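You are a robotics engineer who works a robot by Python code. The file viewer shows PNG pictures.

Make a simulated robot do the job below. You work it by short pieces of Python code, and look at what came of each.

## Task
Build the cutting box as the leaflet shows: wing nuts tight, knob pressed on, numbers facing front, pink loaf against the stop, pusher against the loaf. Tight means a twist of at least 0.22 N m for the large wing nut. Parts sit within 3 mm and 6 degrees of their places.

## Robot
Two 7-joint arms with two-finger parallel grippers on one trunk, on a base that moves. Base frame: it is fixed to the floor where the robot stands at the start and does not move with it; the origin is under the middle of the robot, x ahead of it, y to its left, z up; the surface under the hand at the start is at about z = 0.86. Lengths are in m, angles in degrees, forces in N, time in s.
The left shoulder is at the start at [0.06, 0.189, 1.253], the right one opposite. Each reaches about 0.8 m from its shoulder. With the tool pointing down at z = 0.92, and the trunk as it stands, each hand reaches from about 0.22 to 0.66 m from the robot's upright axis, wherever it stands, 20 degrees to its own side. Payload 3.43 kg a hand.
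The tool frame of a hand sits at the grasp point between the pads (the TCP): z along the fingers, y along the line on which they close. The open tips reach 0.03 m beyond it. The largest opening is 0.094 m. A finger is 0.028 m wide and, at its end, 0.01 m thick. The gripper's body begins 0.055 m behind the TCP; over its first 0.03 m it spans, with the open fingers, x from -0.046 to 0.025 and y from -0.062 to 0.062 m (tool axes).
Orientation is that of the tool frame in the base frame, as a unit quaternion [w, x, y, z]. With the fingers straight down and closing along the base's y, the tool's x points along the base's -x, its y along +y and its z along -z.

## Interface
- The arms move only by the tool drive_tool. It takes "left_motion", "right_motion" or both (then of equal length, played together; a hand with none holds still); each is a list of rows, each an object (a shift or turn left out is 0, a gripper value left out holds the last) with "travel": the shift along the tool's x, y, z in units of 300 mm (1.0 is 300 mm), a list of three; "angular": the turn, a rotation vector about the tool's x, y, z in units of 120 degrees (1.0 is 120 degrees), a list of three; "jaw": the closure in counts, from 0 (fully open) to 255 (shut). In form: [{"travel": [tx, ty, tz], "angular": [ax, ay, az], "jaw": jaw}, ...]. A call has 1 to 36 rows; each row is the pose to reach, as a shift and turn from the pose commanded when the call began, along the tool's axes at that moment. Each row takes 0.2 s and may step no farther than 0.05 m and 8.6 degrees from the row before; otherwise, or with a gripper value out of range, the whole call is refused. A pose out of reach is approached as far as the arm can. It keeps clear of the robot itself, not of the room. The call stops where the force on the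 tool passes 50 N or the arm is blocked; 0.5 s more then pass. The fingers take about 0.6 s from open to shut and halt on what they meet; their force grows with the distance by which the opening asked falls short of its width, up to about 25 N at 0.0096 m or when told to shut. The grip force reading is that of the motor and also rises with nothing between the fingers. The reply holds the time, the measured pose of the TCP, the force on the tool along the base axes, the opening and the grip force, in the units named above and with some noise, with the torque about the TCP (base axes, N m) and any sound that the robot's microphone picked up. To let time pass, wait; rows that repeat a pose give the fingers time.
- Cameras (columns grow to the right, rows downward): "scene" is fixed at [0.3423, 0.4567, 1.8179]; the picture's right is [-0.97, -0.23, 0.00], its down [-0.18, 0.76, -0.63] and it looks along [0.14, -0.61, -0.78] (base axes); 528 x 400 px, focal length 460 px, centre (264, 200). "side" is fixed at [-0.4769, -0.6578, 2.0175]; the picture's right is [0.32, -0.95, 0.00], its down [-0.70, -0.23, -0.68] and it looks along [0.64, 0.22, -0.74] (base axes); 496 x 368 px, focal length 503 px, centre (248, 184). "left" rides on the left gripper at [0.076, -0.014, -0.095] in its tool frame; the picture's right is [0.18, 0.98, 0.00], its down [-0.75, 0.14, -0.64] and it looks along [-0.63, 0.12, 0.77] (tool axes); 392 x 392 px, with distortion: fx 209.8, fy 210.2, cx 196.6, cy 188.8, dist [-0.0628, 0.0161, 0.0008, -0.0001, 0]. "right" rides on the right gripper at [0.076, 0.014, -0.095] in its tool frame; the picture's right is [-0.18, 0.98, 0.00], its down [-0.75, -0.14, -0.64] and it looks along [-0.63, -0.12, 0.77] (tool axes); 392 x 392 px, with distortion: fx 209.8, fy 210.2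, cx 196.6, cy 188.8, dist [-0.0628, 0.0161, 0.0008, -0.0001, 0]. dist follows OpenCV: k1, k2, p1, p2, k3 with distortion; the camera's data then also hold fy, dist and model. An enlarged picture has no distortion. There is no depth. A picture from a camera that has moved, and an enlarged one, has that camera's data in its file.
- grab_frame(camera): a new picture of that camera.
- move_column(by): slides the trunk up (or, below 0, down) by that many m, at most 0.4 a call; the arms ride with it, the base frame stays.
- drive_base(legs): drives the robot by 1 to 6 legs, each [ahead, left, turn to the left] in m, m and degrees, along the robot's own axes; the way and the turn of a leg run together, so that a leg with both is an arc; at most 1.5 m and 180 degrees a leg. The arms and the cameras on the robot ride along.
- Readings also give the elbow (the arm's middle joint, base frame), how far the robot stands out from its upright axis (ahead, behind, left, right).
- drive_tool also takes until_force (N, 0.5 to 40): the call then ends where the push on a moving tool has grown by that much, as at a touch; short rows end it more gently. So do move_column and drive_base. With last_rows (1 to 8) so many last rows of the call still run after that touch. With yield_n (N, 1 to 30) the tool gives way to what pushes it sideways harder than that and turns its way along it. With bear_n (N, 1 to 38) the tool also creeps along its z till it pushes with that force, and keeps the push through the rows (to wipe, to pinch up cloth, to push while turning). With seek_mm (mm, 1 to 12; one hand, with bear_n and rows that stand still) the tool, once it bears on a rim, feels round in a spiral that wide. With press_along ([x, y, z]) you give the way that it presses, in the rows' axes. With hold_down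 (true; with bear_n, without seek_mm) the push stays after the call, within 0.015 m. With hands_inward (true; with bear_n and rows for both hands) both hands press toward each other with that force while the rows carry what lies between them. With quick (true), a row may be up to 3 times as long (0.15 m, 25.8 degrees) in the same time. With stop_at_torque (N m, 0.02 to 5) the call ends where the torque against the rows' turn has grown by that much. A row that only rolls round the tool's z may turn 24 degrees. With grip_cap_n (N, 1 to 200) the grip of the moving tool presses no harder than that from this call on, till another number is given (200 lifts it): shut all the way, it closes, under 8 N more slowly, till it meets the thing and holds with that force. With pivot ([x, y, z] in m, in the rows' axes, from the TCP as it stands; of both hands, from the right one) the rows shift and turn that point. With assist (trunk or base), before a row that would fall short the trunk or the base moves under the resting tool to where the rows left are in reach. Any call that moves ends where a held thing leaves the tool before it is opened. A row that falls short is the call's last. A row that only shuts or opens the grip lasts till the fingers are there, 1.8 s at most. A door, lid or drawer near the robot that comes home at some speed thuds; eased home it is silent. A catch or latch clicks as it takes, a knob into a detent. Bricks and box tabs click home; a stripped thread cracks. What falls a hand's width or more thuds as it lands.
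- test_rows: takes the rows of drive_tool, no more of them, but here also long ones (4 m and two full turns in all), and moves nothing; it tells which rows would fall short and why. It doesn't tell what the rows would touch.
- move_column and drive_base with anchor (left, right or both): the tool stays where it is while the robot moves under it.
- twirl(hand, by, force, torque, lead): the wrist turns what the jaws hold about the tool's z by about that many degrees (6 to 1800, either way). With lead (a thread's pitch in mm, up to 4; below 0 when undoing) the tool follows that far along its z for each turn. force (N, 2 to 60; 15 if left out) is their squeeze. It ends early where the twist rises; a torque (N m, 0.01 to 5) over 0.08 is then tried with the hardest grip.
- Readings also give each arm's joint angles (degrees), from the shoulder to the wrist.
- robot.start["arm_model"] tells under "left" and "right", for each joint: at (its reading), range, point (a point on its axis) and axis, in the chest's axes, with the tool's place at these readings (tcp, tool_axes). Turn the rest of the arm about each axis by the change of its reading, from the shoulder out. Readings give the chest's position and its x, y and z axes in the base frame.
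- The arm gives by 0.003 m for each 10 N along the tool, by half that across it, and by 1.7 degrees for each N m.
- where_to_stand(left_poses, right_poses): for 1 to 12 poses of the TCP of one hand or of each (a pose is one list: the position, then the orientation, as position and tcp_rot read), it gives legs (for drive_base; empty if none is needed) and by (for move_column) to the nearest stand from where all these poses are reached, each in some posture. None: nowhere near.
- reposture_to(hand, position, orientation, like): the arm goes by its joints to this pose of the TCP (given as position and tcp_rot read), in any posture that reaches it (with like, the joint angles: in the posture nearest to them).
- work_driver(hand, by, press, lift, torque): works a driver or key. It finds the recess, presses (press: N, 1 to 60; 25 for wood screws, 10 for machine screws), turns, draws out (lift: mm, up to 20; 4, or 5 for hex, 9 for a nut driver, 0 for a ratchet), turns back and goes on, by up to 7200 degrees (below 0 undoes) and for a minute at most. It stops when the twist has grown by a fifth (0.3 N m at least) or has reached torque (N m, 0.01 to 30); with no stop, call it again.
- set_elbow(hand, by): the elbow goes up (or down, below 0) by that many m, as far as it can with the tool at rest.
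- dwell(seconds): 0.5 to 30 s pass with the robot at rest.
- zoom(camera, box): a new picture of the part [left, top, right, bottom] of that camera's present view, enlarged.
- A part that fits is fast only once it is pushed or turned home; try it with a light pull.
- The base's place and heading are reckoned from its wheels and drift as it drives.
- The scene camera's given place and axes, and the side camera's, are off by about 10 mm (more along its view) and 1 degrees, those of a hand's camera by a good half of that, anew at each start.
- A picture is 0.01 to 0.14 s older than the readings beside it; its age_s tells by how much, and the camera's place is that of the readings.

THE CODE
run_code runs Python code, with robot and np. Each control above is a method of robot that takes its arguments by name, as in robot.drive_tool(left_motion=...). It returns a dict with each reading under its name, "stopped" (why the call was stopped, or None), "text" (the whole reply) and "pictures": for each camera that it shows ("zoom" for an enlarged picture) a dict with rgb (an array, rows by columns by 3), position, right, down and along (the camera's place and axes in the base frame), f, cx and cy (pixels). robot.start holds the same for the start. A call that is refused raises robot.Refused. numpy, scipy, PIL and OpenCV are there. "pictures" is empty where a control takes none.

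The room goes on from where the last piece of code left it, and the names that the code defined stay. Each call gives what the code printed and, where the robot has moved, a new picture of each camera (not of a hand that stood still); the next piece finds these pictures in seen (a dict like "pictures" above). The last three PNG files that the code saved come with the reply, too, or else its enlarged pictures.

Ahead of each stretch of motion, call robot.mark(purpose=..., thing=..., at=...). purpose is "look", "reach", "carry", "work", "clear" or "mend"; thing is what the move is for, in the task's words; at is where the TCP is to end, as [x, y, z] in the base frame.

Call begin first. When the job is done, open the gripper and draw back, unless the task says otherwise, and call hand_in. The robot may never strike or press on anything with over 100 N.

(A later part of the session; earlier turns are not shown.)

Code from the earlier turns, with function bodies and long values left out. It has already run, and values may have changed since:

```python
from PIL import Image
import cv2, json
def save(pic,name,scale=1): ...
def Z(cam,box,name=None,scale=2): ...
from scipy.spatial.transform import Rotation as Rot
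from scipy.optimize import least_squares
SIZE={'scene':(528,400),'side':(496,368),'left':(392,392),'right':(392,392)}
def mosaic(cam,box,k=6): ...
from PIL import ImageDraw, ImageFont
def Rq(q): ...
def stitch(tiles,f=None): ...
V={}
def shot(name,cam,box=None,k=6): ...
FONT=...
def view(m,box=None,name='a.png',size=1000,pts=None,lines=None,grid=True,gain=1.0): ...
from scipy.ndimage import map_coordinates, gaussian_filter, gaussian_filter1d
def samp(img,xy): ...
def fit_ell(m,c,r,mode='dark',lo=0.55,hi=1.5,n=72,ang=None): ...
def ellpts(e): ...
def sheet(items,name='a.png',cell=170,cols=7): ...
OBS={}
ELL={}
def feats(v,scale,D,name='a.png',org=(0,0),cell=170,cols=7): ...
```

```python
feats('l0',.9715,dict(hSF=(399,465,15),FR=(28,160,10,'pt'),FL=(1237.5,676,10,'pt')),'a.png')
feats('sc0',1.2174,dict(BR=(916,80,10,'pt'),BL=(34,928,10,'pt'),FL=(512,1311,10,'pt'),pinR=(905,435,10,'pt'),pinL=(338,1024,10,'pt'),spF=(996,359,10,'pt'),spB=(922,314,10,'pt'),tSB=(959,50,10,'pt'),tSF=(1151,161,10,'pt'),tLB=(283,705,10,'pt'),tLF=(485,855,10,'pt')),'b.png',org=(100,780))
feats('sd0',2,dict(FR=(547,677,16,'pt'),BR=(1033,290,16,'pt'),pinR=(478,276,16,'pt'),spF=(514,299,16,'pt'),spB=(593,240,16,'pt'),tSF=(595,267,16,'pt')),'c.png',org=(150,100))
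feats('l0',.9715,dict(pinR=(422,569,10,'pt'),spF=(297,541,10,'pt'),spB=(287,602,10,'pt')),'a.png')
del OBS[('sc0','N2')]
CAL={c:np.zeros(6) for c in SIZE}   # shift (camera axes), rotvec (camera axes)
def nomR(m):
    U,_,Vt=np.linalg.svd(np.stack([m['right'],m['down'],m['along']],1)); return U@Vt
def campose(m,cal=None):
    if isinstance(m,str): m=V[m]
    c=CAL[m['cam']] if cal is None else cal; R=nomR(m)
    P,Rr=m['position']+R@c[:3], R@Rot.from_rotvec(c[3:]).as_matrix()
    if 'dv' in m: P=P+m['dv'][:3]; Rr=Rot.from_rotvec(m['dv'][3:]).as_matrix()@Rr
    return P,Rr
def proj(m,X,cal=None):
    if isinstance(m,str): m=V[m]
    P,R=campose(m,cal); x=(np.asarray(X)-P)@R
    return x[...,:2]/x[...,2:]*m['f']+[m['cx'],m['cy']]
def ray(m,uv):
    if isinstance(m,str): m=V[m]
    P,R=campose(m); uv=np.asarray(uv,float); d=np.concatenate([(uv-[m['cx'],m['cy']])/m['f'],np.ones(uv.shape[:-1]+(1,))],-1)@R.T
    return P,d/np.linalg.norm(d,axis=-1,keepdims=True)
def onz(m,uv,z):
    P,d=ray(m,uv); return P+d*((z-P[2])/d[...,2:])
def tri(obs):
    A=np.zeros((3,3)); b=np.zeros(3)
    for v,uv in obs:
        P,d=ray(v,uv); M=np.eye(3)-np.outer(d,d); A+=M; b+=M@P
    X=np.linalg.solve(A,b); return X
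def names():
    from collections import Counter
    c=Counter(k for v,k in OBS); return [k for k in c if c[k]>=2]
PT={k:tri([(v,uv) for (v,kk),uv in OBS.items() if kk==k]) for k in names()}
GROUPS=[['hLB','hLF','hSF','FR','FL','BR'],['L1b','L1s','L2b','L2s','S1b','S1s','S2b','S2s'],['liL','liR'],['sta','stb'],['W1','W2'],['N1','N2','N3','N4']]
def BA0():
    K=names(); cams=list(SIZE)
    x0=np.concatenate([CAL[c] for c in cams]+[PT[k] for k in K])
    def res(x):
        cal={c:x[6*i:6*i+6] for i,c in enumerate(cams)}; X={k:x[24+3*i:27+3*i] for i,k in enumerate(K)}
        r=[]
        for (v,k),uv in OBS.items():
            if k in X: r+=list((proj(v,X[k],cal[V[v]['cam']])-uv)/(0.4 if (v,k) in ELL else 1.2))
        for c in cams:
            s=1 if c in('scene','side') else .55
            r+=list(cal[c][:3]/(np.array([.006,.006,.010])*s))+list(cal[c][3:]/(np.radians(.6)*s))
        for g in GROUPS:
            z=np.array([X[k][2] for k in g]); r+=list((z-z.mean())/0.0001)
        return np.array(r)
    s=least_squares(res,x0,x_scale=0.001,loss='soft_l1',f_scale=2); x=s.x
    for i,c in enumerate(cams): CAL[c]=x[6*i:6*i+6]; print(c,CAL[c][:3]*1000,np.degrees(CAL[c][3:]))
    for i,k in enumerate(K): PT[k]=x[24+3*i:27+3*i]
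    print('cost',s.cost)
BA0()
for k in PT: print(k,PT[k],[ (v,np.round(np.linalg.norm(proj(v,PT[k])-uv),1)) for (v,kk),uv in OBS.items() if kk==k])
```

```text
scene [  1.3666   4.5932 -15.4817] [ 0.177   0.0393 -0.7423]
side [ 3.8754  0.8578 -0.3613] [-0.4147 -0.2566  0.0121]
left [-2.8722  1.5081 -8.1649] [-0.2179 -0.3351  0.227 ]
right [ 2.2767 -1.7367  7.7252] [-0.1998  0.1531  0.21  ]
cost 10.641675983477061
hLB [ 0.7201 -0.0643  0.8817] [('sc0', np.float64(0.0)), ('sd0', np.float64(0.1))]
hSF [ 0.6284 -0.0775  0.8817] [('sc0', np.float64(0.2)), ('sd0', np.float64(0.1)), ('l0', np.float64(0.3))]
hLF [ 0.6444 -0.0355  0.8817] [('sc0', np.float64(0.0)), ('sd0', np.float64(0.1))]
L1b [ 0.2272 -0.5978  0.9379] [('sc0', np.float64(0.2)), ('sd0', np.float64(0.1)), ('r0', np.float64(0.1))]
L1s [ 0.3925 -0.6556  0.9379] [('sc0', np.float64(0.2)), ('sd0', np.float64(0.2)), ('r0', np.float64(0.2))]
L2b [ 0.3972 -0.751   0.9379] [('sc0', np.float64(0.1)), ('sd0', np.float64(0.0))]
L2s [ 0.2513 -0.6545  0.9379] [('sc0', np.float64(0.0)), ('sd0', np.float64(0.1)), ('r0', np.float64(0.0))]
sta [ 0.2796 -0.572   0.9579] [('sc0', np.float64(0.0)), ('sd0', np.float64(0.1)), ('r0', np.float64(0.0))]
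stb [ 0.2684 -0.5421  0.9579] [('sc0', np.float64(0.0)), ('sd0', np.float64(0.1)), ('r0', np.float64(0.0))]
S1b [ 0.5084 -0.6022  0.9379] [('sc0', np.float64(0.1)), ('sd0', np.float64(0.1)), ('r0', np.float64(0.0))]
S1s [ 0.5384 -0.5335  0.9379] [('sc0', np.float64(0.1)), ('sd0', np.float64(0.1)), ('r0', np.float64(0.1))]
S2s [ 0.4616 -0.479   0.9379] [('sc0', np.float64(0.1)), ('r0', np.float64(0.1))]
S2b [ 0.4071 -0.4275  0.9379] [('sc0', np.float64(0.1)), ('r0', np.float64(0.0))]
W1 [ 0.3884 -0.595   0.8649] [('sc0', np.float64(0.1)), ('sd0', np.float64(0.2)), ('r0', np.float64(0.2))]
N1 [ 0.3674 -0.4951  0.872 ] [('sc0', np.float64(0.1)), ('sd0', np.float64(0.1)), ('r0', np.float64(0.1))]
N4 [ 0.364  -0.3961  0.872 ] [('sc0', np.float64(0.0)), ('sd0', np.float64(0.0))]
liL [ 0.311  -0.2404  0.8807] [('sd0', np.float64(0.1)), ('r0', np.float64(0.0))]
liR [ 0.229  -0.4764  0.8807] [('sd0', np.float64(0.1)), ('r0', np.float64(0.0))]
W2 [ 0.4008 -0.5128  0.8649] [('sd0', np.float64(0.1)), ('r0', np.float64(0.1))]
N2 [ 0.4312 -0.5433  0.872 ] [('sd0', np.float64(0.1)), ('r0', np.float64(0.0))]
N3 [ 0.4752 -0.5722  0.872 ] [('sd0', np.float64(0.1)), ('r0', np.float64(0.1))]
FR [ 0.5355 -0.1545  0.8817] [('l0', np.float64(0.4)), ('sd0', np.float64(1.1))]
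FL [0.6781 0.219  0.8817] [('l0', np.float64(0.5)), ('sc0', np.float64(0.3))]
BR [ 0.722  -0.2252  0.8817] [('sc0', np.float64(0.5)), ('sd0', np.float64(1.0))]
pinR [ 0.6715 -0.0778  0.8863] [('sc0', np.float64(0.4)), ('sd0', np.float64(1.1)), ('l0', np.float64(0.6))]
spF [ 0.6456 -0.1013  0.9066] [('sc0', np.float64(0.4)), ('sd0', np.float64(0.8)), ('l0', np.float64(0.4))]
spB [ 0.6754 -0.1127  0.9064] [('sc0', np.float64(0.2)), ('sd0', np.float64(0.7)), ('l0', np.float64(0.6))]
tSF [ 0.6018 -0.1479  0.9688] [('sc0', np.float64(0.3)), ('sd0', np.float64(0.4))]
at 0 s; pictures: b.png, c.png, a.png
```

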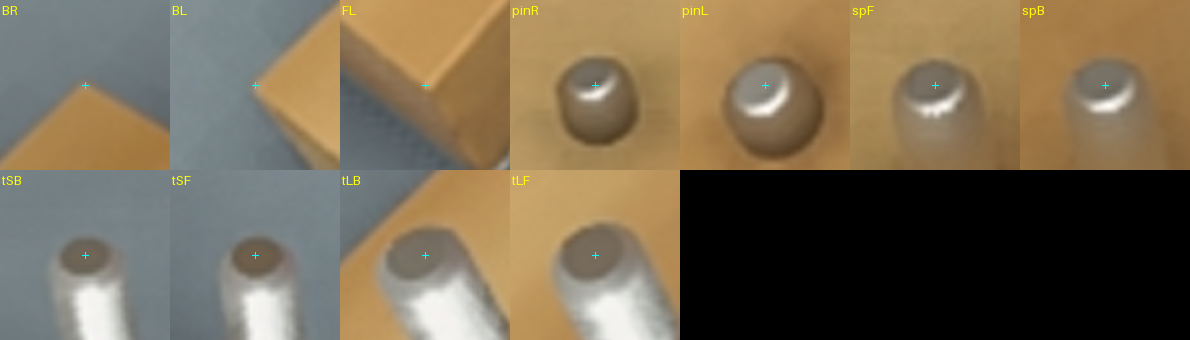

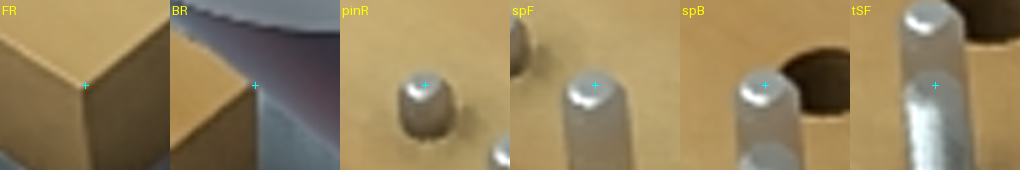

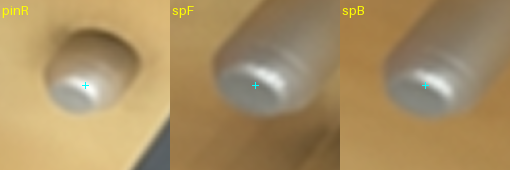

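```python
shot('sc0f','scene',None,3); shot('sd0f','side',None,3)
view('sc0f',None,'a.png',1584); view('sd0f',None,'b.png',1488)
```

```text
a.png origin 0 0 scale 1.0
b.png origin 0 0 scale 0.9987
at 0 s; pictures: a.png, b.png
```

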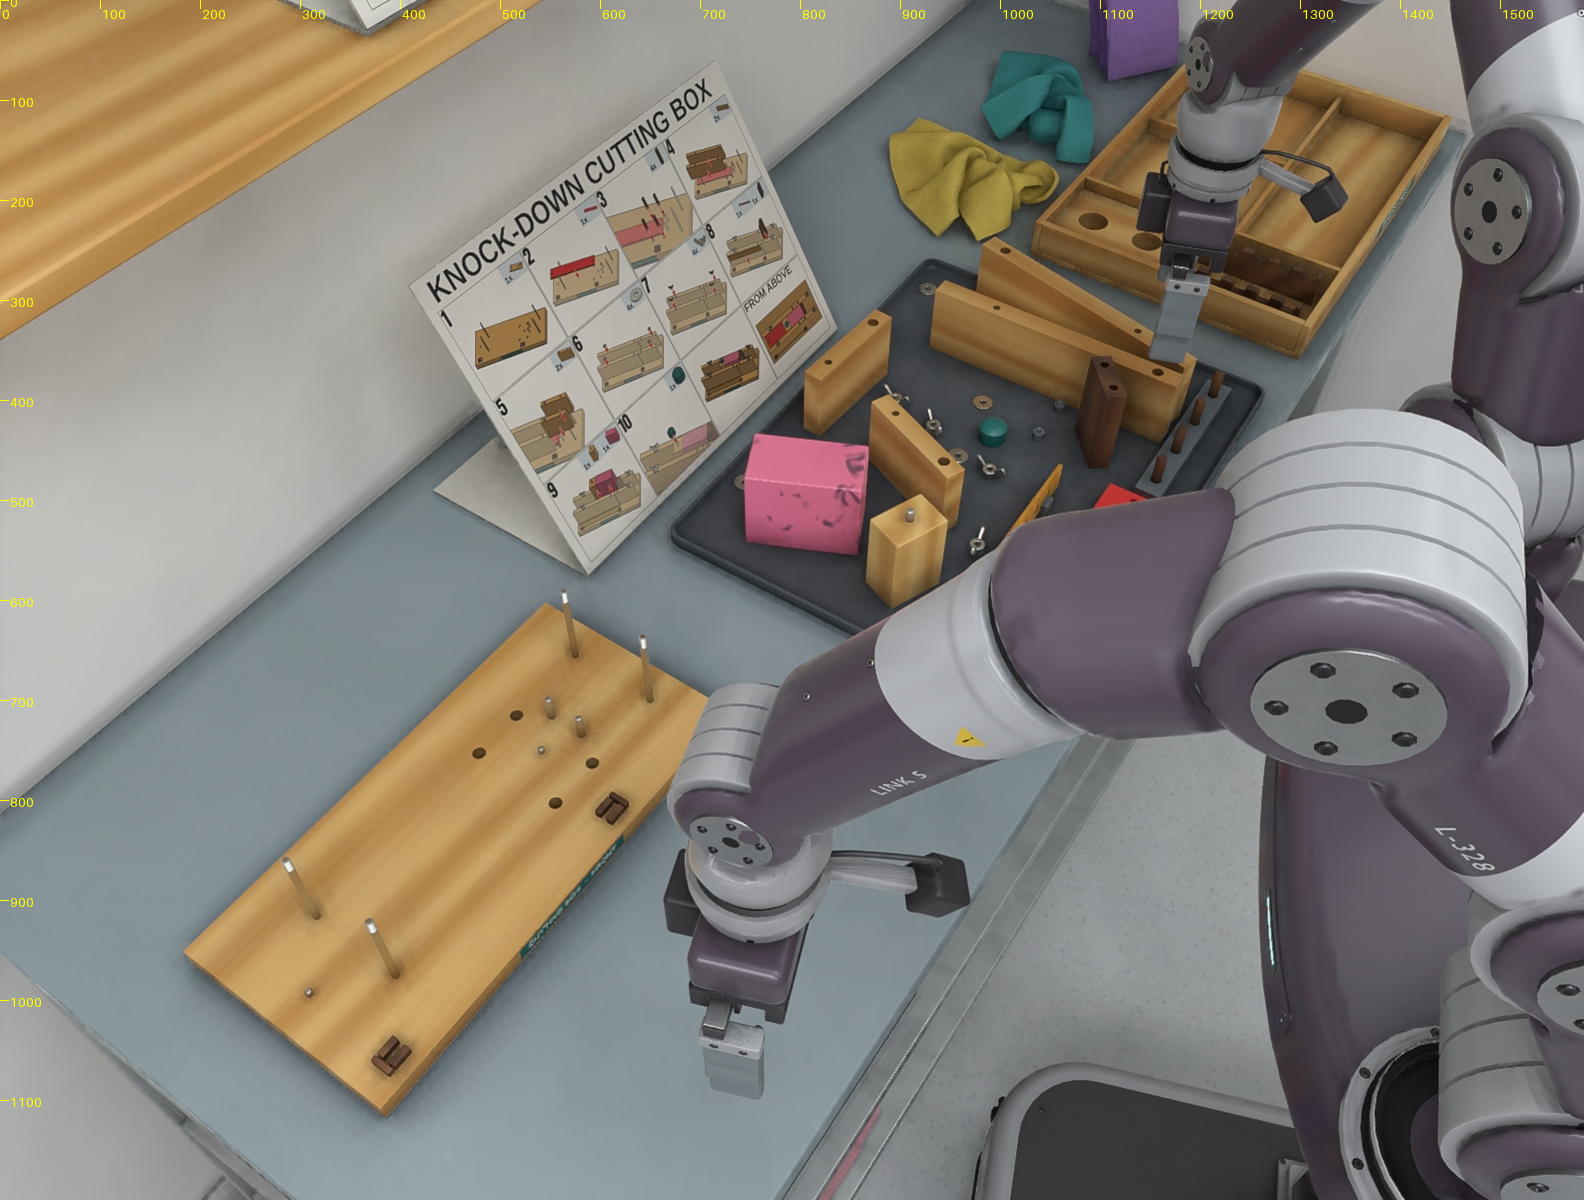

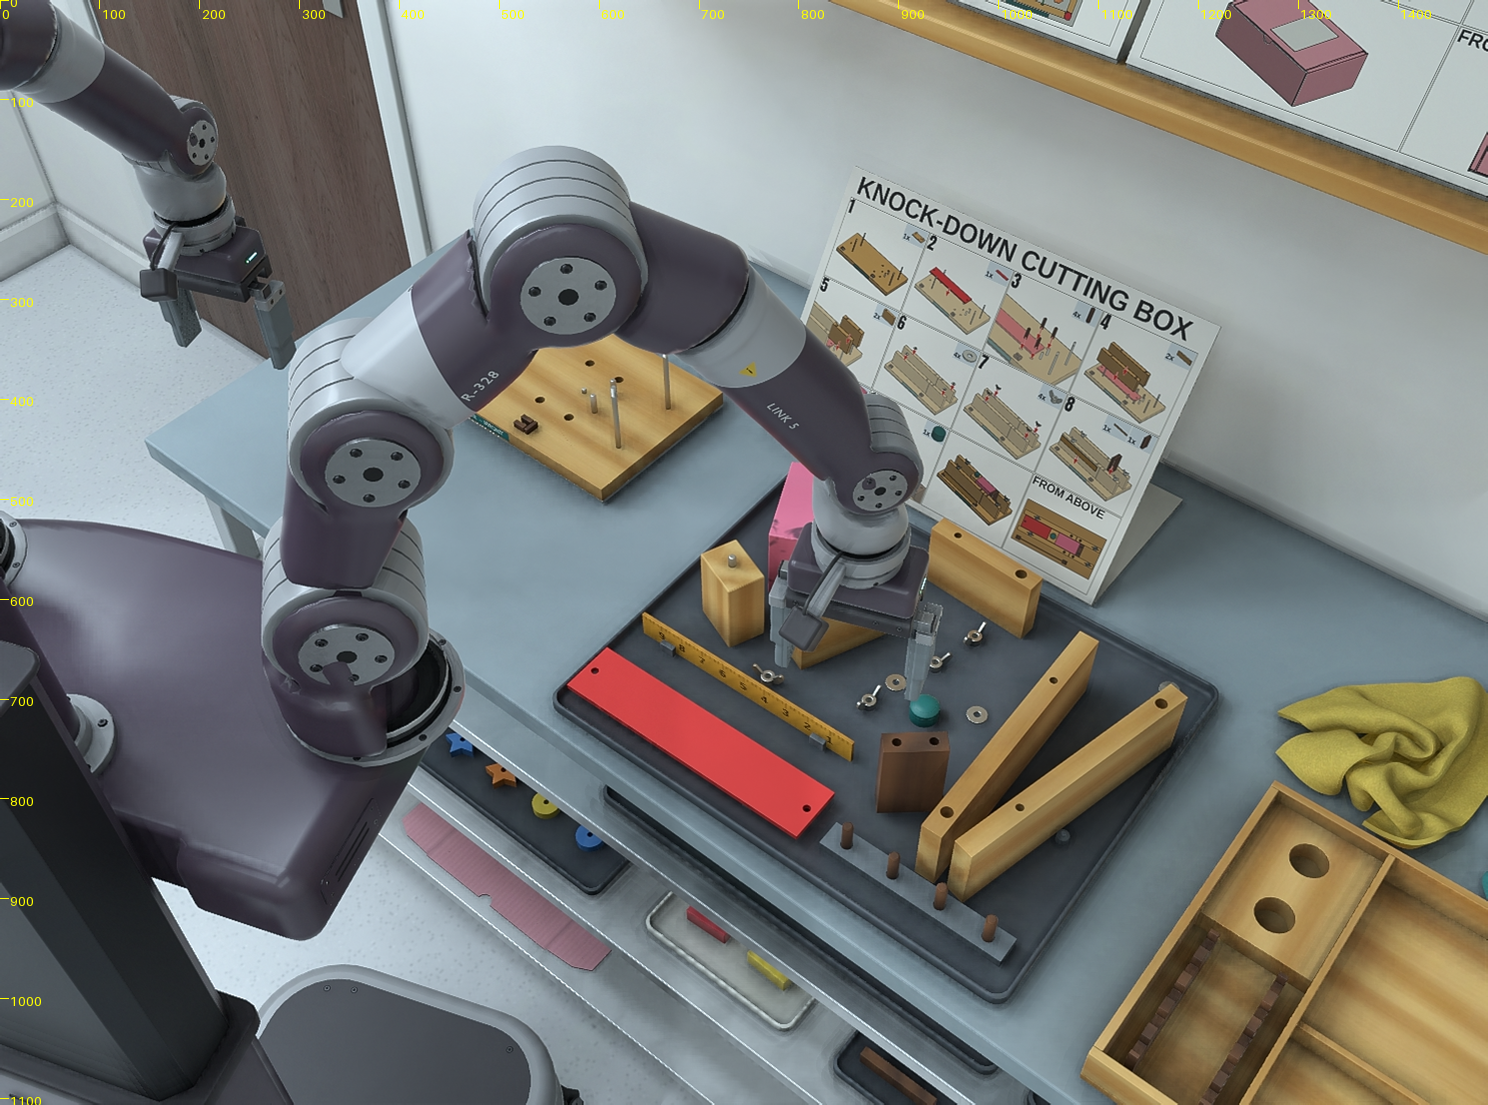

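```python
zt=0.86
for v,uv in [('sd0f',(146,441)),('sd0f',(470,684)),('sd0f',(1080,1098)),('sc0f',(775,1198)),('sc0f',(1075,745)),('sc0f',(1340,345)),('sc0f',(0,820)),('sc0f',(470,420)),('sc0f',(0,955)),('sc0f',(290,1198))]:
    print('table',v,onz(v,uv,zt))
# leaflet corners
for a,b in [((716,61),(1221,326)),((409,286),(856,166)),((837,329),(1092,603))]:
    X=tri([('sc0f',a),('sd0f',np.array(b)/.9987)]); print('leaflet',X,proj('sc0f',X),proj('sd0f',X))
print('leaflet bl',onz('sc0f',(588,573),zt))
# lines seen in two cameras -> intersect planes
def line3(v1,a,b,v2,c,d):
    P1,d1=ray(v1,[a,b]);P2,d2=ray(v2,[c,d]); n1=np.cross(*d1);n2=np.cross(*d2); u=np.cross(n1,n2);u/=np.linalg.norm(u)
    X=np.linalg.solve(np.array([n1,n2,u]),[n1@P1,n2@P2,0]); return X,u
print('shelf',line3('sc0f',(0,338),(545,0),'sd0f',(815,0),(1488,253)))
print('shelf',line3('sc0f',(0,303),(478,0),'sd0f',(865,0),(1488,226)))
print('table edge',line3('sc0f',(775,1198),(1075,745),'sd0f',(146,441),(1080,1098)))
for z in (0.1,0.2,0.25,0.3): print(z,'base',onz('sc0f',(1080,1062),z),onz('sc0f',(1010,1095),z),onz('sc0f',(975,1195),z),onz('sd0f',(345,965),z),onz('sd0f',(520,1022),z),onz('sd0f',(553,1080),z),onz('r0',np.array((1100,68))/.5607,z))
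for z in (0.3,0.4,0.5,0.6,0.7): print(z,'low shelves',onz('sd0f',(380,833),z),onz('sd0f',(715,1105),z),'|',onz('sd0f',(420,775),z),onz('sd0f',(860,1105),z),'|',onz('sd0f',(452,722),z),onz('sd0f',(1000,1105),z))
Image.new('RGB',(8,8)).save('a.png')
```

```text
table sd0f [0.4645 0.3654 0.86  ]
table sd0f [ 0.2725 -0.1243  0.86  ]
table sd0f [ 0.0578 -0.7515  0.86  ]
table sc0f [0.4055 0.205  0.86  ]
table sc0f [ 0.2506 -0.2045  0.86  ]
table sc0f [ 0.0314 -0.7836  0.86  ]
table sc0f [1.0742 0.0746 0.86  ]
table sc0f [ 0.8872 -0.4469  0.86  ]
table sc0f [1.007  0.1759 0.86  ]
table sc0f [0.7191 0.2823 0.86  ]
leaflet [ 0.6988 -0.7246  1.1231] [715.6392  60.3205] [1222.1865  327.0981]
leaflet [ 0.8453 -0.3327  1.1219] [408.8957 285.8416] [857.0471 166.343 ]
leaflet [ 0.5589 -0.6727  0.8639] [836.4365 328.1562] [1092.7616  604.6468]
leaflet bl [ 0.7057 -0.2839  0.86  ]
shelf (array([ 0.7609, -0.2544,  1.3541]), array([-0.4976, -0.8593,  0.1182]))
shelf (array([ 0.8413, -0.2863,  1.3167]), array([-0.3077, -0.9514, -0.0103]))
table edge (array([ 0.2969, -0.0754,  0.8745]), array([-0.3599, -0.9321,  0.0418]))
0.1 base [ 0.1225 -0.2554  0.1   ] [ 0.2032 -0.1923  0.1   ] [ 0.2271 -0.0634  0.1   ] [0.2702 0.1799 0.1   ] [ 0.2717 -0.0826  0.1   ] [ 0.2127 -0.1565  0.1   ] [ 0.2421 -0.0128  0.1   ]
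0.2 base [ 0.135  -0.2134  0.2   ] [ 0.211 -0.154  0.2  ] [ 0.2336 -0.0325  0.2   ] [0.2313 0.136  0.2   ] [ 0.2327 -0.1128  0.2   ] [ 0.1767 -0.1829  0.2   ] [ 0.2353 -0.0558  0.2   ]
0.25 base [ 0.1413 -0.1924  0.25  ] [ 0.2149 -0.1348  0.25  ] [ 0.2368 -0.0171  0.25  ] [0.2118 0.1141 0.25  ] [ 0.2132 -0.1279  0.25  ] [ 0.1588 -0.1961  0.25  ] [ 0.2319 -0.0773  0.25  ]
0.3 base [ 0.1475 -0.1714  0.3   ] [ 0.2188 -0.1157  0.3   ] [ 0.24   -0.0017  0.3   ] [0.1923 0.0921 0.3   ] [ 0.1937 -0.143   0.3   ] [ 0.1408 -0.2092  0.3   ] [ 0.2285 -0.0987  0.3   ]
0.3 low shelves [0.3743 0.1407 0.3   ] [ 0.1735 -0.3981  0.3   ] | [0.4731 0.1325 0.3   ] [ 0.227  -0.5564  0.3   ] | [0.5667 0.1306 0.3   ] [ 0.2787 -0.7092  0.3   ]
0.4 low shelves [0.3248 0.0939 0.4   ] [ 0.1356 -0.4135  0.4   ] | [0.4178 0.0862 0.4   ] [ 0.186  -0.5626  0.4   ] | [0.5059 0.0845 0.4   ] [ 0.2347 -0.7064  0.4   ]
0.5 low shelves [0.2753 0.0472 0.5   ] [ 0.0978 -0.4288  0.5   ] | [0.3625 0.04   0.5   ] [ 0.1451 -0.5687  0.5   ] | [0.4452 0.0383 0.5   ] [ 0.1907 -0.7037  0.5   ]
0.6 low shelves [0.2257 0.0005 0.6   ] [ 0.0599 -0.4442  0.6   ] | [ 0.3072 -0.0063  0.6   ] [ 0.1041 -0.5748  0.6   ] | [ 0.3844 -0.0078  0.6   ] [ 0.1467 -0.7009  0.6   ]
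0.7 low shelves [ 0.1762 -0.0462  0.7   ] [ 0.0221 -0.4595  0.7   ] | [ 0.2519 -0.0525  0.7   ] [ 0.0631 -0.581   0.7   ] | [ 0.3237 -0.054   0.7   ] [ 0.1028 -0.6981  0.7   ]
at 0 s; pictures: a.png
```

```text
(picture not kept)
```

```python
def circ(v,k,z):
    P=onz(v,ellpts(ELL[(v,k)]),z)[:,:2]
    s=least_squares(lambda p:np.linalg.norm(P-p[:2],axis=1)-p[2],[*P.mean(0),.003]); return s.x
for (v,k) in ELL:
    z=PT[k][2] if k in PT else (PT['hLB'][2] if k[0]=='h' else PT['W1'][2])
    c=circ(v,k,z); print(v,k,c[:2],'dia %.2f'%(c[2]*2000))
    if k not in PT: PT[k]=np.array([*c[:2],z])
it=[]
for k in ['W1','W2','W3','W4','N1','N2','N3','N4']:
    for v in ['sc0','sd0','r0']:
        it.append((v,v+' '+k,proj(v,PT[k]),50,[]))
sheet(it,'a.png',230,6)
it=[('r0','g',np.array((609,521))/.5607,40,[]),('sc0','g',np.array((1045,288))/.5686,30,[]),('sc0','g',np.array((1069,257))/.5686,30,[]),('sd0','g',np.array((1046,881))/.7769,30,[]),('r0','knob',np.array((653,591))/.5607,70,[]),('sc0','knob',np.array((993,287))/.5686,50,[]),('sd0','knob',np.array((831,686))/.7769,50,[]),('sd0','pusher',np.array((533,455))/.7769,50,[])]
sheet(it,'b.png',330,4)
```

```text
sc0 hLB [ 0.7201 -0.0643] dia 10.88
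sc0 hSB [ 0.7041 -0.1064] dia 10.93
sc0 hSF [ 0.6283 -0.0775] dia 10.91
sc0 hLF [ 0.6444 -0.0355] dia 10.86
sc0 L1b [ 0.2273 -0.5978] dia 11.20
sc0 L1s [ 0.3924 -0.6557] dia 7.43
sc0 L2b [ 0.3972 -0.751 ] dia 11.15
sc0 L2s [ 0.2513 -0.6545] dia 7.47
sc0 sta [ 0.2796 -0.572 ] dia 8.07
sc0 stb [ 0.2684 -0.5421] dia 8.18
sc0 S1b [ 0.5084 -0.6022] dia 11.13
sc0 S1s [ 0.5384 -0.5336] dia 7.40
sc0 S2s [ 0.4616 -0.479 ] dia 7.40
sc0 S2b [ 0.4072 -0.4276] dia 11.22
sc0 W1 [ 0.3884 -0.595 ] dia 19.94
sc0 W3 [ 0.4751 -0.7618] dia 20.03
sc0 N1 [ 0.3674 -0.4951] dia 6.26
sc0 N2 [ 0.431  -0.5418] dia 7.92
sc0 N4 [ 0.364  -0.3961] dia 6.34
sd0 hLB [ 0.72   -0.0643] dia 10.87
sd0 hLF [ 0.6443 -0.0355] dia 10.82
sd0 hSF [ 0.6283 -0.0775] dia 10.80
sd0 L1b [ 0.2273 -0.5978] dia 11.33
sd0 L1s [ 0.3924 -0.6557] dia 7.54
sd0 L2b [ 0.3973 -0.751 ] dia 11.26
sd0 L2s [ 0.2513 -0.6545] dia 7.56
sd0 stb [ 0.2684 -0.5421] dia 8.31
sd0 sta [ 0.2796 -0.572 ] dia 8.30
sd0 S1s [ 0.5385 -0.5335] dia 7.47
sd0 S1b [ 0.5084 -0.6022] dia 11.30
sd0 liL [ 0.311  -0.2405] dia 7.50
sd0 liR [ 0.229  -0.4764] dia 7.51
sd0 W1 [ 0.3885 -0.5949] dia 19.74
sd0 W2 [ 0.4008 -0.5128] dia 19.64
sd0 N1 [ 0.3674 -0.4951] dia 6.56
sd0 N2 [ 0.4312 -0.5433] dia 6.45
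sd0 N3 [ 0.4752 -0.5722] dia 6.49
sd0 N4 [ 0.364  -0.3961] dia 6.58
r0 L1b [ 0.2273 -0.5978] dia 11.30
r0 L1s [ 0.3925 -0.6556] dia 7.21
r0 L2s [ 0.2513 -0.6545] dia 7.55
r0 sta [ 0.2796 -0.5721] dia 8.26
r0 stb [ 0.2685 -0.5421] dia 8.33
r0 S1b [ 0.5084 -0.6022] dia 11.16
r0 S1s [ 0.5384 -0.5335] dia 7.29
r0 S2b [ 0.4072 -0.4275] dia 11.27
r0 S2s [ 0.4616 -0.479 ] dia 7.43
r0 liR [ 0.229  -0.4764] dia 7.50
r0 liL [ 0.311  -0.2404] dia 7.60
r0 W1 [ 0.3885 -0.5951] dia 19.68
r0 W2 [ 0.401  -0.5129] dia 19.70
r0 W4 [ 0.5952 -0.4266] dia 19.76
r0 N1 [ 0.3675 -0.4951] dia 6.58
r0 N2 [ 0.4313 -0.5433] dia 6.47
r0 N3 [ 0.4753 -0.5722] dia 6.37
l0 hSF [ 0.6285 -0.0776] dia 10.93
at 0 s; pictures: a.png, b.png
```

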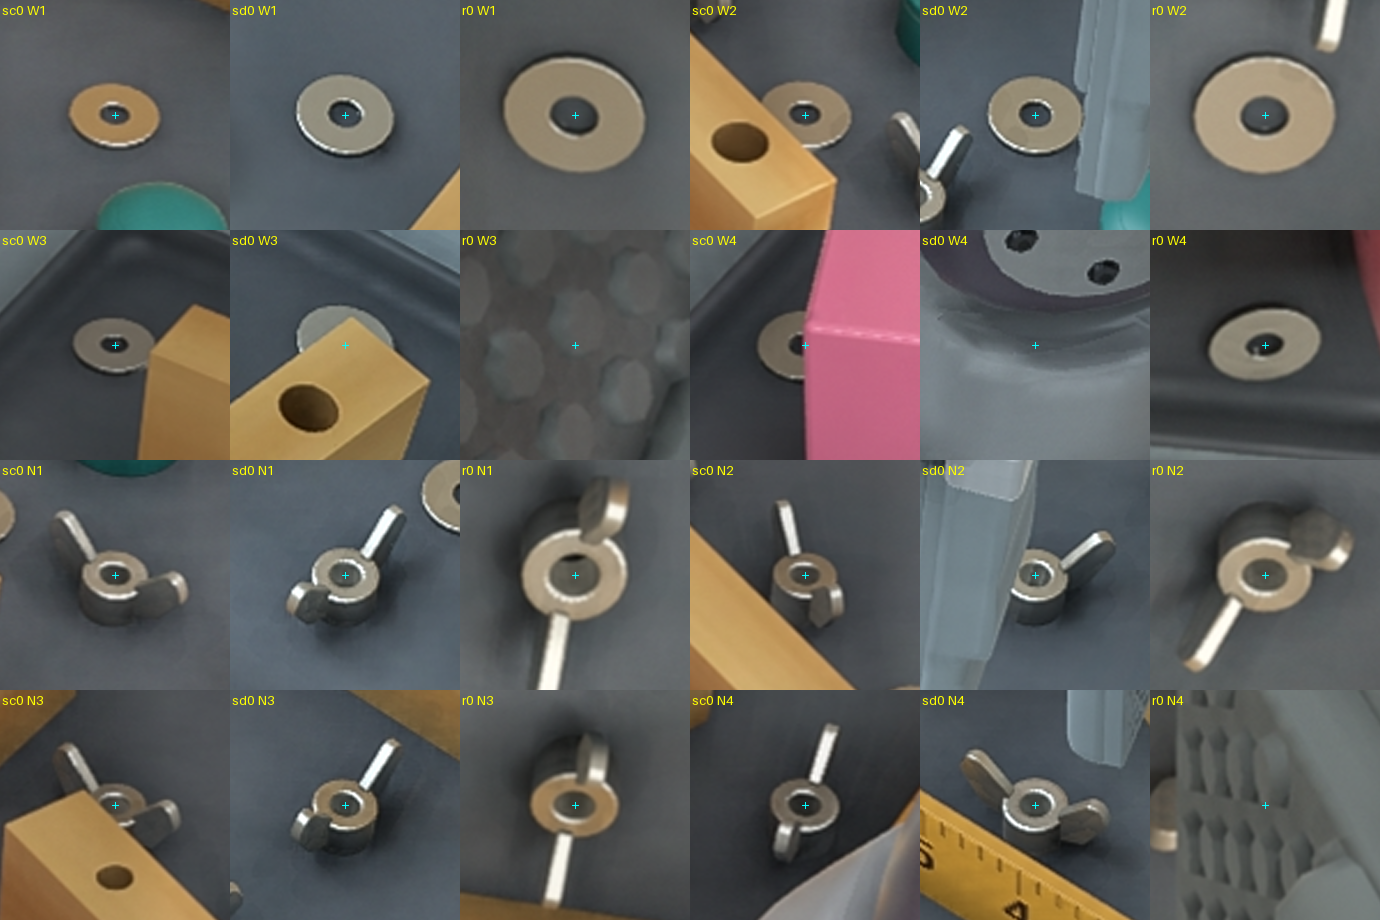

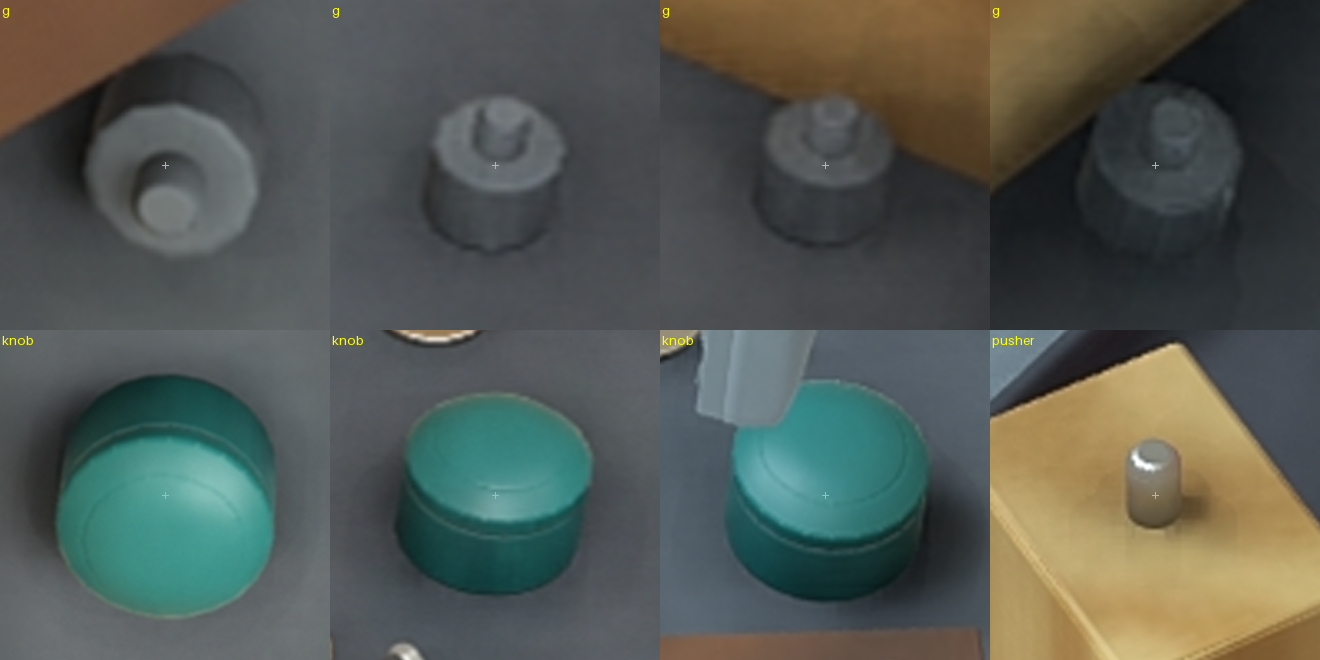

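```python
SC={'sc0':.5686,'sd0':.7769,'r0':.5607}
def T_(**kw): 
    o=[(v,np.array(p)/SC[v]) for v,p in kw.items()]; X=tri(o); return X,[round(float(np.linalg.norm(proj(v,X)-p)),1) for v,p in o]
def Zp(v,p,z): return onz(v,np.array(p)/SC[v],z)
def rect(P):
    P=np.array(P); c=P.mean(0); a=(P[1]-P[0]+P[2]-P[3])/2; b=(P[3]-P[0]+P[2]-P[1])/2
    return 'c',c,'a %.4f ang %.1f b %.4f ang %.1f'%(np.linalg.norm(a),np.degrees(np.arctan2(a[1],a[0])),np.linalg.norm(b),np.degrees(np.arctan2(b[1],b[0])))
print('liner',rect(Zp('sd0',[(337,587),(691,814),(633,879),(277,646)],.8807)))
print('stop',rect(Zp('sd0',[(765,720),(868,718),(870,748),(768,750)],.9579)))
print('L1',rect(Zp('sd0',[(1074,561),(1103,577),(856,881),(828,862)],.9379)))
print('L2',rect(Zp('sd0',[(1219,643),(1241,665),(905,912),(879,888)],.9379)))
print('S1',rect(Zp('sd0',[(861,386),(1015,482),(998,499),(843,402)],.9379)))
print('S2',rect(Zp('sc0',[(872,245),(960,332),(944,342),(855,254)],.9379)))
for a,b in [((485,455),(882,417)),((540,420),(853,383)),((582,473),(912,358)),((527,502),(941,390))]: print('pusher',T_(sd0=a,sc0=b))
print('pusher pin',T_(sd0=(533,446),sc0=(898,376)))
print('loaf corner',T_(sd0=(590,412),sc0=(848,352)),T_(sd0=(626,299),sc0=(712,340)),T_(r0=(925,790),sc0=(852,303)))
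print('knob',T_(sd0=(832,677),sc0=(993,280),r0=(653,599)))
for a,b,c in zip([(712,865),(784,912),(858,959),(935,1008)],[(626,256),(492,231),(350,207),(206,182)],[(1184,316),(1206,285),(1229,253),(1250,223)]): print('dowel',T_(sd0=a,r0=b,sc0=c))
print('rack',T_(sd0=(974,1043),r0=(200,209)),T_(sd0=(668,890),r0=(684,212)))
print('ruler',T_(sd0=(722,734),r0=(723,474),sc0=(1069,323)),T_(sd0=(395,533),r0=(1222,543)),T_(sd0=(717,765),r0=(723,444)))
print('floor',T_(sd0=(758,843),r0=(624,363)),T_(sd0=(983,573),r0=(598,747)),T_(sd0=(531,587),sc0=(932,458)),T_(sd0=(640,621),r0=(885,571)))
# top view
def ortho(v,z,box,res=0.0005,ang=0,org=(0,0)):
    a=np.radians(ang); X,Y=np.meshgrid(np.arange(box[0],box[2],res),np.arange(box[3],box[1],-res))
    W=np.stack([org[0]+X*np.cos(a)-Y*np.sin(a),org[1]+X*np.sin(a)+Y*np.cos(a),np.full_like(X,z)],-1)
    uv=proj(v,W).astype(np.float32)-0.5
    return cv2.remap(V[v]['rgb'],uv[...,0],uv[...,1],cv2.INTER_CUBIC)
FR,FL,BR=PT['FR'],PT['FL'],PT['BR']
ex=(FR-FL)/np.linalg.norm(FR-FL); ey=np.array([-ex[1],ex[0],0]); Bc=(FL+BR)/2
print('board',Bc,np.degrees(np.arctan2(ex[1],ex[0])))
def toB(X): d=np.array(X)-Bc; return np.array([d@ex,d@ey,d[2]])*1000
for k in ['hLB','hSB','hLF','hSF','pinR','spF','spB','tSF']: print(k,toB(PT[k]))
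for k in ['tSB','tLB','tLF']: print(k,toB(onz('sc0',OBS[('sc0',k)],PT['tSF'][2])))
print('pinL',toB(onz('sc0',OBS[('sc0','pinL')],PT['pinR'][2])))
save(ortho('sc0',Bc[2],[-.21,-.11,.21,.11],.0003,np.degrees(np.arctan2(ex[1],ex[0])),Bc),'a.png')
```

```text
liner ('c', array([ 0.2695, -0.3587,  0.8807]), 'a 0.2686 ang -109.1 b 0.0556 ang 161.3')
stop ('c', array([ 0.2736, -0.5572,  0.9579]), 'a 0.0561 ang -70.0 b 0.0199 ang -161.7')
L1 ('c', array([ 0.3296, -0.6334,  0.9379]), 'a 0.0189 ang -110.6 b 0.2629 ang 160.5')
L2 ('c', array([ 0.3071, -0.6918,  0.9379]), 'a 0.0186 ang -125.5 b 0.2640 ang 146.4')
S1 ('c', array([ 0.5232, -0.565 ,  0.9379]), 'a 0.1189 ang -114.2 b 0.0185 ang 156.9')
S2 ('c', array([ 0.4367, -0.453 ,  0.9379]), 'a 0.1202 ang 137.0 b 0.0179 ang 52.1')
pusher (array([ 0.4272, -0.3104,  0.9402]), [7.6, 8.5])
pusher (array([ 0.4564, -0.3345,  0.9476]), [2.3, 2.6])
pusher (array([ 0.4194, -0.3725,  0.9487]), [2.7, 2.9])
pusher (array([ 0.3914, -0.3477,  0.9447]), [0.3, 0.3])
pusher pin (array([ 0.4242, -0.3406,  0.9586]), [0.5, 0.6])
loaf corner (array([ 0.4673, -0.3626,  0.952 ]), [0.6, 0.6]) (array([ 0.5731, -0.3527,  0.9485]), [0.6, 0.7]) (array([ 0.4751, -0.4189,  0.948 ]), [2.2, 1.5])
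knob (array([ 0.3727, -0.5474,  0.8786]), [0.6, 1.0, 1.5])
dowel (array([ 0.2104, -0.5184,  0.9018]), [1.3, 3.8, 2.6])
dowel (array([ 0.1947, -0.5635,  0.8999]), [0.6, 6.8, 2.0])
dowel (array([ 0.1784, -0.6085,  0.901 ]), [1.6, 7.9, 1.8])
dowel (array([ 0.1627, -0.6535,  0.9007]), [2.7, 9.7, 2.4])
rack (array([ 0.1676, -0.6781,  0.8717]), [1.9, 3.8]) (array([ 0.2038, -0.4957,  0.8732]), [0.2, 0.4])
ruler (array([ 0.3031, -0.4979,  0.8916]), [0.7, 1.0, 0.3]) (array([ 0.3867, -0.2612,  0.8884]), [0.2, 0.3]) (array([ 0.3021, -0.4967,  0.8602]), [0.0, 0.0])
floor (array([ 0.2558, -0.5342,  0.8632]), [0.3, 0.6]) (array([ 0.4955, -0.6159,  0.8601]), [0.9, 1.1]) (array([ 0.3913, -0.3491,  0.863 ]), [1.2, 1.3]) (array([ 0.3931, -0.4202,  0.8561]), [1.3, 2.0])
board [ 0.7001 -0.0031  0.8817] -110.90183777822241
hLB [49.9779 40.5123 -0.0004]
hSB [95.0095 40.5863 -0.0004]
hLF [ 50.0723 -40.4983  -0.0021]
hSF [ 95.0677 -40.4104   0.0238]
pinR [79.8989 -0.0446  4.6164]
spF [111.1239 -15.891   24.8914]
spB [111.1667  16.0131  24.6979]
tSF [170.2603 -40.2077  87.1016]
tSB [170.2747  40.8398  87.1016]
tLB [-124.6335   40.0215   87.1016]
tLF [-124.8556  -40.6966   87.1016]
pinL [-169.5714    0.3335    4.6164]
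at 0 s; pictures: a.png
```

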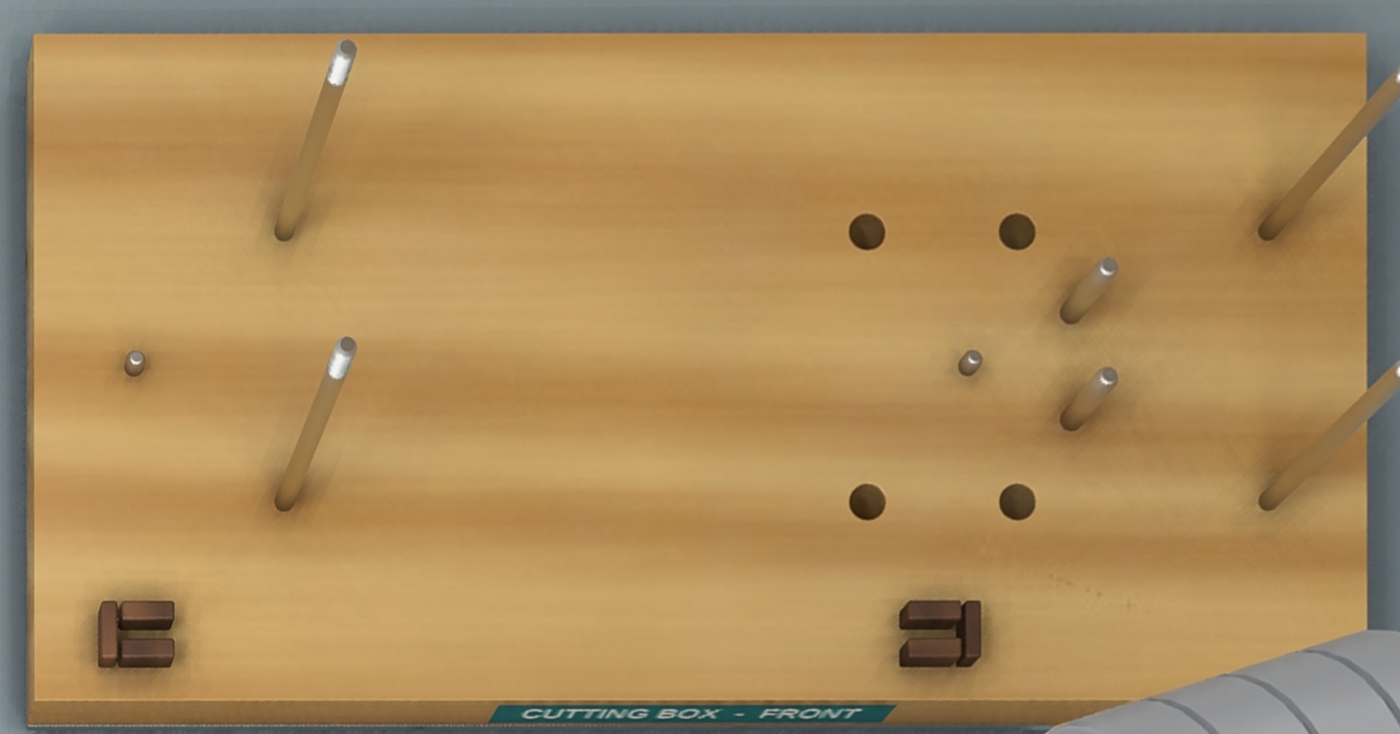

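```python
def Rz(a): return Rot.from_euler('z',a).as_matrix()
CORN=np.array([[x,y,z] for x in(-.5,.5) for y in(-.5,.5) for z in(-1,0)])
EDG=[(i,j) for i in range(8) for j in range(i+1,8) if np.sum(CORN[i]!=CORN[j])==1]
def box_pts(c,R,d): return np.array(c)+(CORN*d)@R.T      # c: centre of the top face
def box_vis(v,c,R,d):
    P,_=campose(v); l=R.T@(P-np.array(c)); out=[]
    for i,j in EDG:
        for ax in range(3):
            if CORN[i,ax]==CORN[j,ax]:
                s=1 if CORN[i,ax]>=0 else -1
                if s*(l[ax]-CORN[i,ax]*d[ax])>0: out.append((i,j)); break
    return out
def edge_search(v,a,b,r,n=None,t0=.06,t1=.94,minG=2.0,wid=2):
    m=V[v] if isinstance(v,str) else v
    L=np.linalg.norm(b-a)
    if L<6: return np.zeros((0,2)),np.zeros(0)
    u=(b-a)/L; nr=np.array([-u[1],u[0]]); n=n or int(np.clip(L/8,4,40))
    t=np.linspace(t0,t1,n); s=np.arange(-r-3,r+3.01,.25)
    base=a+t[:,None]*(b-a)
    S=sum(samp(m['rgb'],base[:,None]+s[None,:,None]*nr+w*u) for w in np.linspace(-wid,wid,5))/5
    G=np.linalg.norm(gaussian_filter1d(S,4,axis=1,order=1,mode='nearest'),axis=-1)*4
    G2=G*np.exp(-.5*(s/(r*1.2))**2); G2[:,np.abs(s)>r]=0
    k=G2.argmax(1); ii=np.arange(n)
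    for _ in range(3): k=np.clip(k+np.sign(G[ii,np.clip(k+1,0,len(s)-1)]-G[ii,np.clip(k-1,0,len(s)-1)]).astype(int)*(np.maximum(G[ii,np.clip(k+1,0,len(s)-1)],G[ii,np.clip(k-1,0,len(s)-1)])>G[ii,k]),0,len(s)-1)
    P=base+s[k][:,None]*nr; H,W=m['rgb'].shape[:2]
    ok=(G[ii,k]>minG)&(np.abs(s[k])<r)&(P[:,0]>5)&(P[:,0]<W-5)&(P[:,1]>5)&(P[:,1]<H-5)
    return P[ok],G[ii,k][ok]
def fit_model(segs,p0,views,rs=(10,6,3,2),prior=None,fs=0.6,xs=1e-3,verbose=True):
    """segs(p,v)-> list of (A,B) in 3D; its length must not change"""
    p=np.array(p0,float)
    for r in rs:
        D=[]
        for v in views:
            for i,(A,B) in enumerate(segs(p,v)):
                P,g=edge_search(v,proj(v,A),proj(v,B),r)
                if len(P): D.append((v,i,P))
        def res(p):
            out=[]; cache={}
            for v,i,P in D:
                if v not in cache: cache[v]=proj(v,np.array(segs(p,v)))
                a,b=cache[v][i]; u=(b-a)/np.linalg.norm(b-a); out.append((P-a)@[-u[1],u[0]])
            if prior is not None: out.append(np.atleast_1d(prior(p)))
            return np.concatenate(out)
        s=least_squares(res,p,loss='cauchy',f_scale=max(fs,r/5),x_scale=xs); p=s.x
    e=np.abs(res(p))
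    if verbose: print('  n',len(e),'median px %.2f'%np.median(e),'in %.2f'%np.mean(e<1))
    return p
BOX={}
def fit_box(name,c,yaw,d,views,fix=(),rs=(10,6,3,2)):
    p0=np.array([*c,np.radians(yaw),*d]); vis={v:box_vis(v,c,Rz(p0[3]),np.array(d)) for v in views}
    def segs(p,v):
        X=box_pts(p[:3],Rz(p[3]),p[4:]); return [(X[i],X[j]) for i,j in vis[v]]
    w=np.array([1e5 if i in fix else 30 for i in range(7)])
    p=fit_model(segs,p0,views,rs,prior=lambda p:(p-p0)*w)
    BOX[name]=p; print(name,p[:3],'yaw %.2f'%np.degrees(p[3]),p[4:]*1000,'bottom %.4f'%(p[2]-p[6])); return p
def box_lines(v,p):
    X=box_pts(p[:3],Rz(p[3]),p[4:]); return [proj(v,X[[i,j]]) for i,j in box_vis(v,p[:3],Rz(p[3]),p[4:])]
VS=['sc0','sd0','r0']
fit_box('liner',[.27,-.3584,.8807],-109.15,[.27,.056,.005],['sd0','r0'])
fit_box('stop',[.274,-.557,.9579],-69.5,[.056,.02,.095],VS)
fit_box('L1',[.3296,-.6334,.9379],160.7,[.263,.018,.075],VS)
fit_box('L2',[.3071,-.6918,.9379],146.5,[.263,.018,.075],VS)
fit_box('S1',[.5232,-.565,.9379],66.4,[.119,.018,.075],VS)
fit_box('S2',[.4367,-.453,.9379],-43.4,[.119,.018,.075],VS)
fit_box('ruler',[.3449,-.3795,.890],-109.4,[.25,.004,.027],['sd0','r0'])
fit_box('pusher',[.4236,-.341,.946],45,[.056,.04,.083],['sc0','sd0'],rs=(14,10,6,3,2))
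fit_box('loaf',[.523,-.386,.949],5.3,[.105,.057,.086],VS,rs=(14,10,6,3,2))
for v,n,b in zip(VS,'abc',[[1150,100,2300,900],[330,350,1650,1250],[400,280,2497,1600]]):
    view(v,b,n+'.png',1400,lines=sum([box_lines(v,p) for p in BOX.values()],[]))
```

```text
n 397 median px 0.15 in 1.00
liner [ 0.2695 -0.3587  0.8813] yaw -109.19 [269.4675  57.1349  -0.1415] bottom 0.8815
  n 375 median px 0.25 in 0.95
stop [ 0.274  -0.5572  0.9578] yaw -69.48 [56.6731 19.7698 94.4422] bottom 0.8634
  n 509 median px 0.23 in 0.93
L1 [ 0.3294 -0.6337  0.938 ] yaw 160.64 [263.0783  19.8829  74.5582] bottom 0.8634
  n 468 median px 0.25 in 0.93
L2 [ 0.3069 -0.6914  0.938 ] yaw 146.53 [263.236   19.9074  74.5485] bottom 0.8635
  n 432 median px 0.07 in 0.93
S1 [ 0.5247 -0.565   0.9379] yaw 66.43 [118.1448  20.1027  74.0973] bottom 0.8638
  n 404 median px 0.21 in 0.89
S2 [ 0.4368 -0.4555  0.938 ] yaw -43.39 [117.9805  19.8145  74.543 ] bottom 0.8634
  n 220 median px 0.10 in 0.98
ruler [ 0.3461 -0.3762  0.8916] yaw -109.16 [256.4965   0.0003  34.6637] bottom 0.8569
  n 204 median px 0.19 in 0.88
pusher [ 0.4233 -0.3404  0.9474] yaw 48.15 [54.865  38.9726 83.5041] bottom 0.8639
  n 361 median px 0.26 in 0.87
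loaf [ 0.5245 -0.3856  0.9487] yaw 5.10 [104.6816  57.9755  84.1082] bottom 0.8646
a.png origin 1150 100 scale 1.2174
b.png origin 330 350 scale 1.0606
c.png origin 400 280 scale 0.6676
at 0 s; pictures: a.png, b.png, c.png
```

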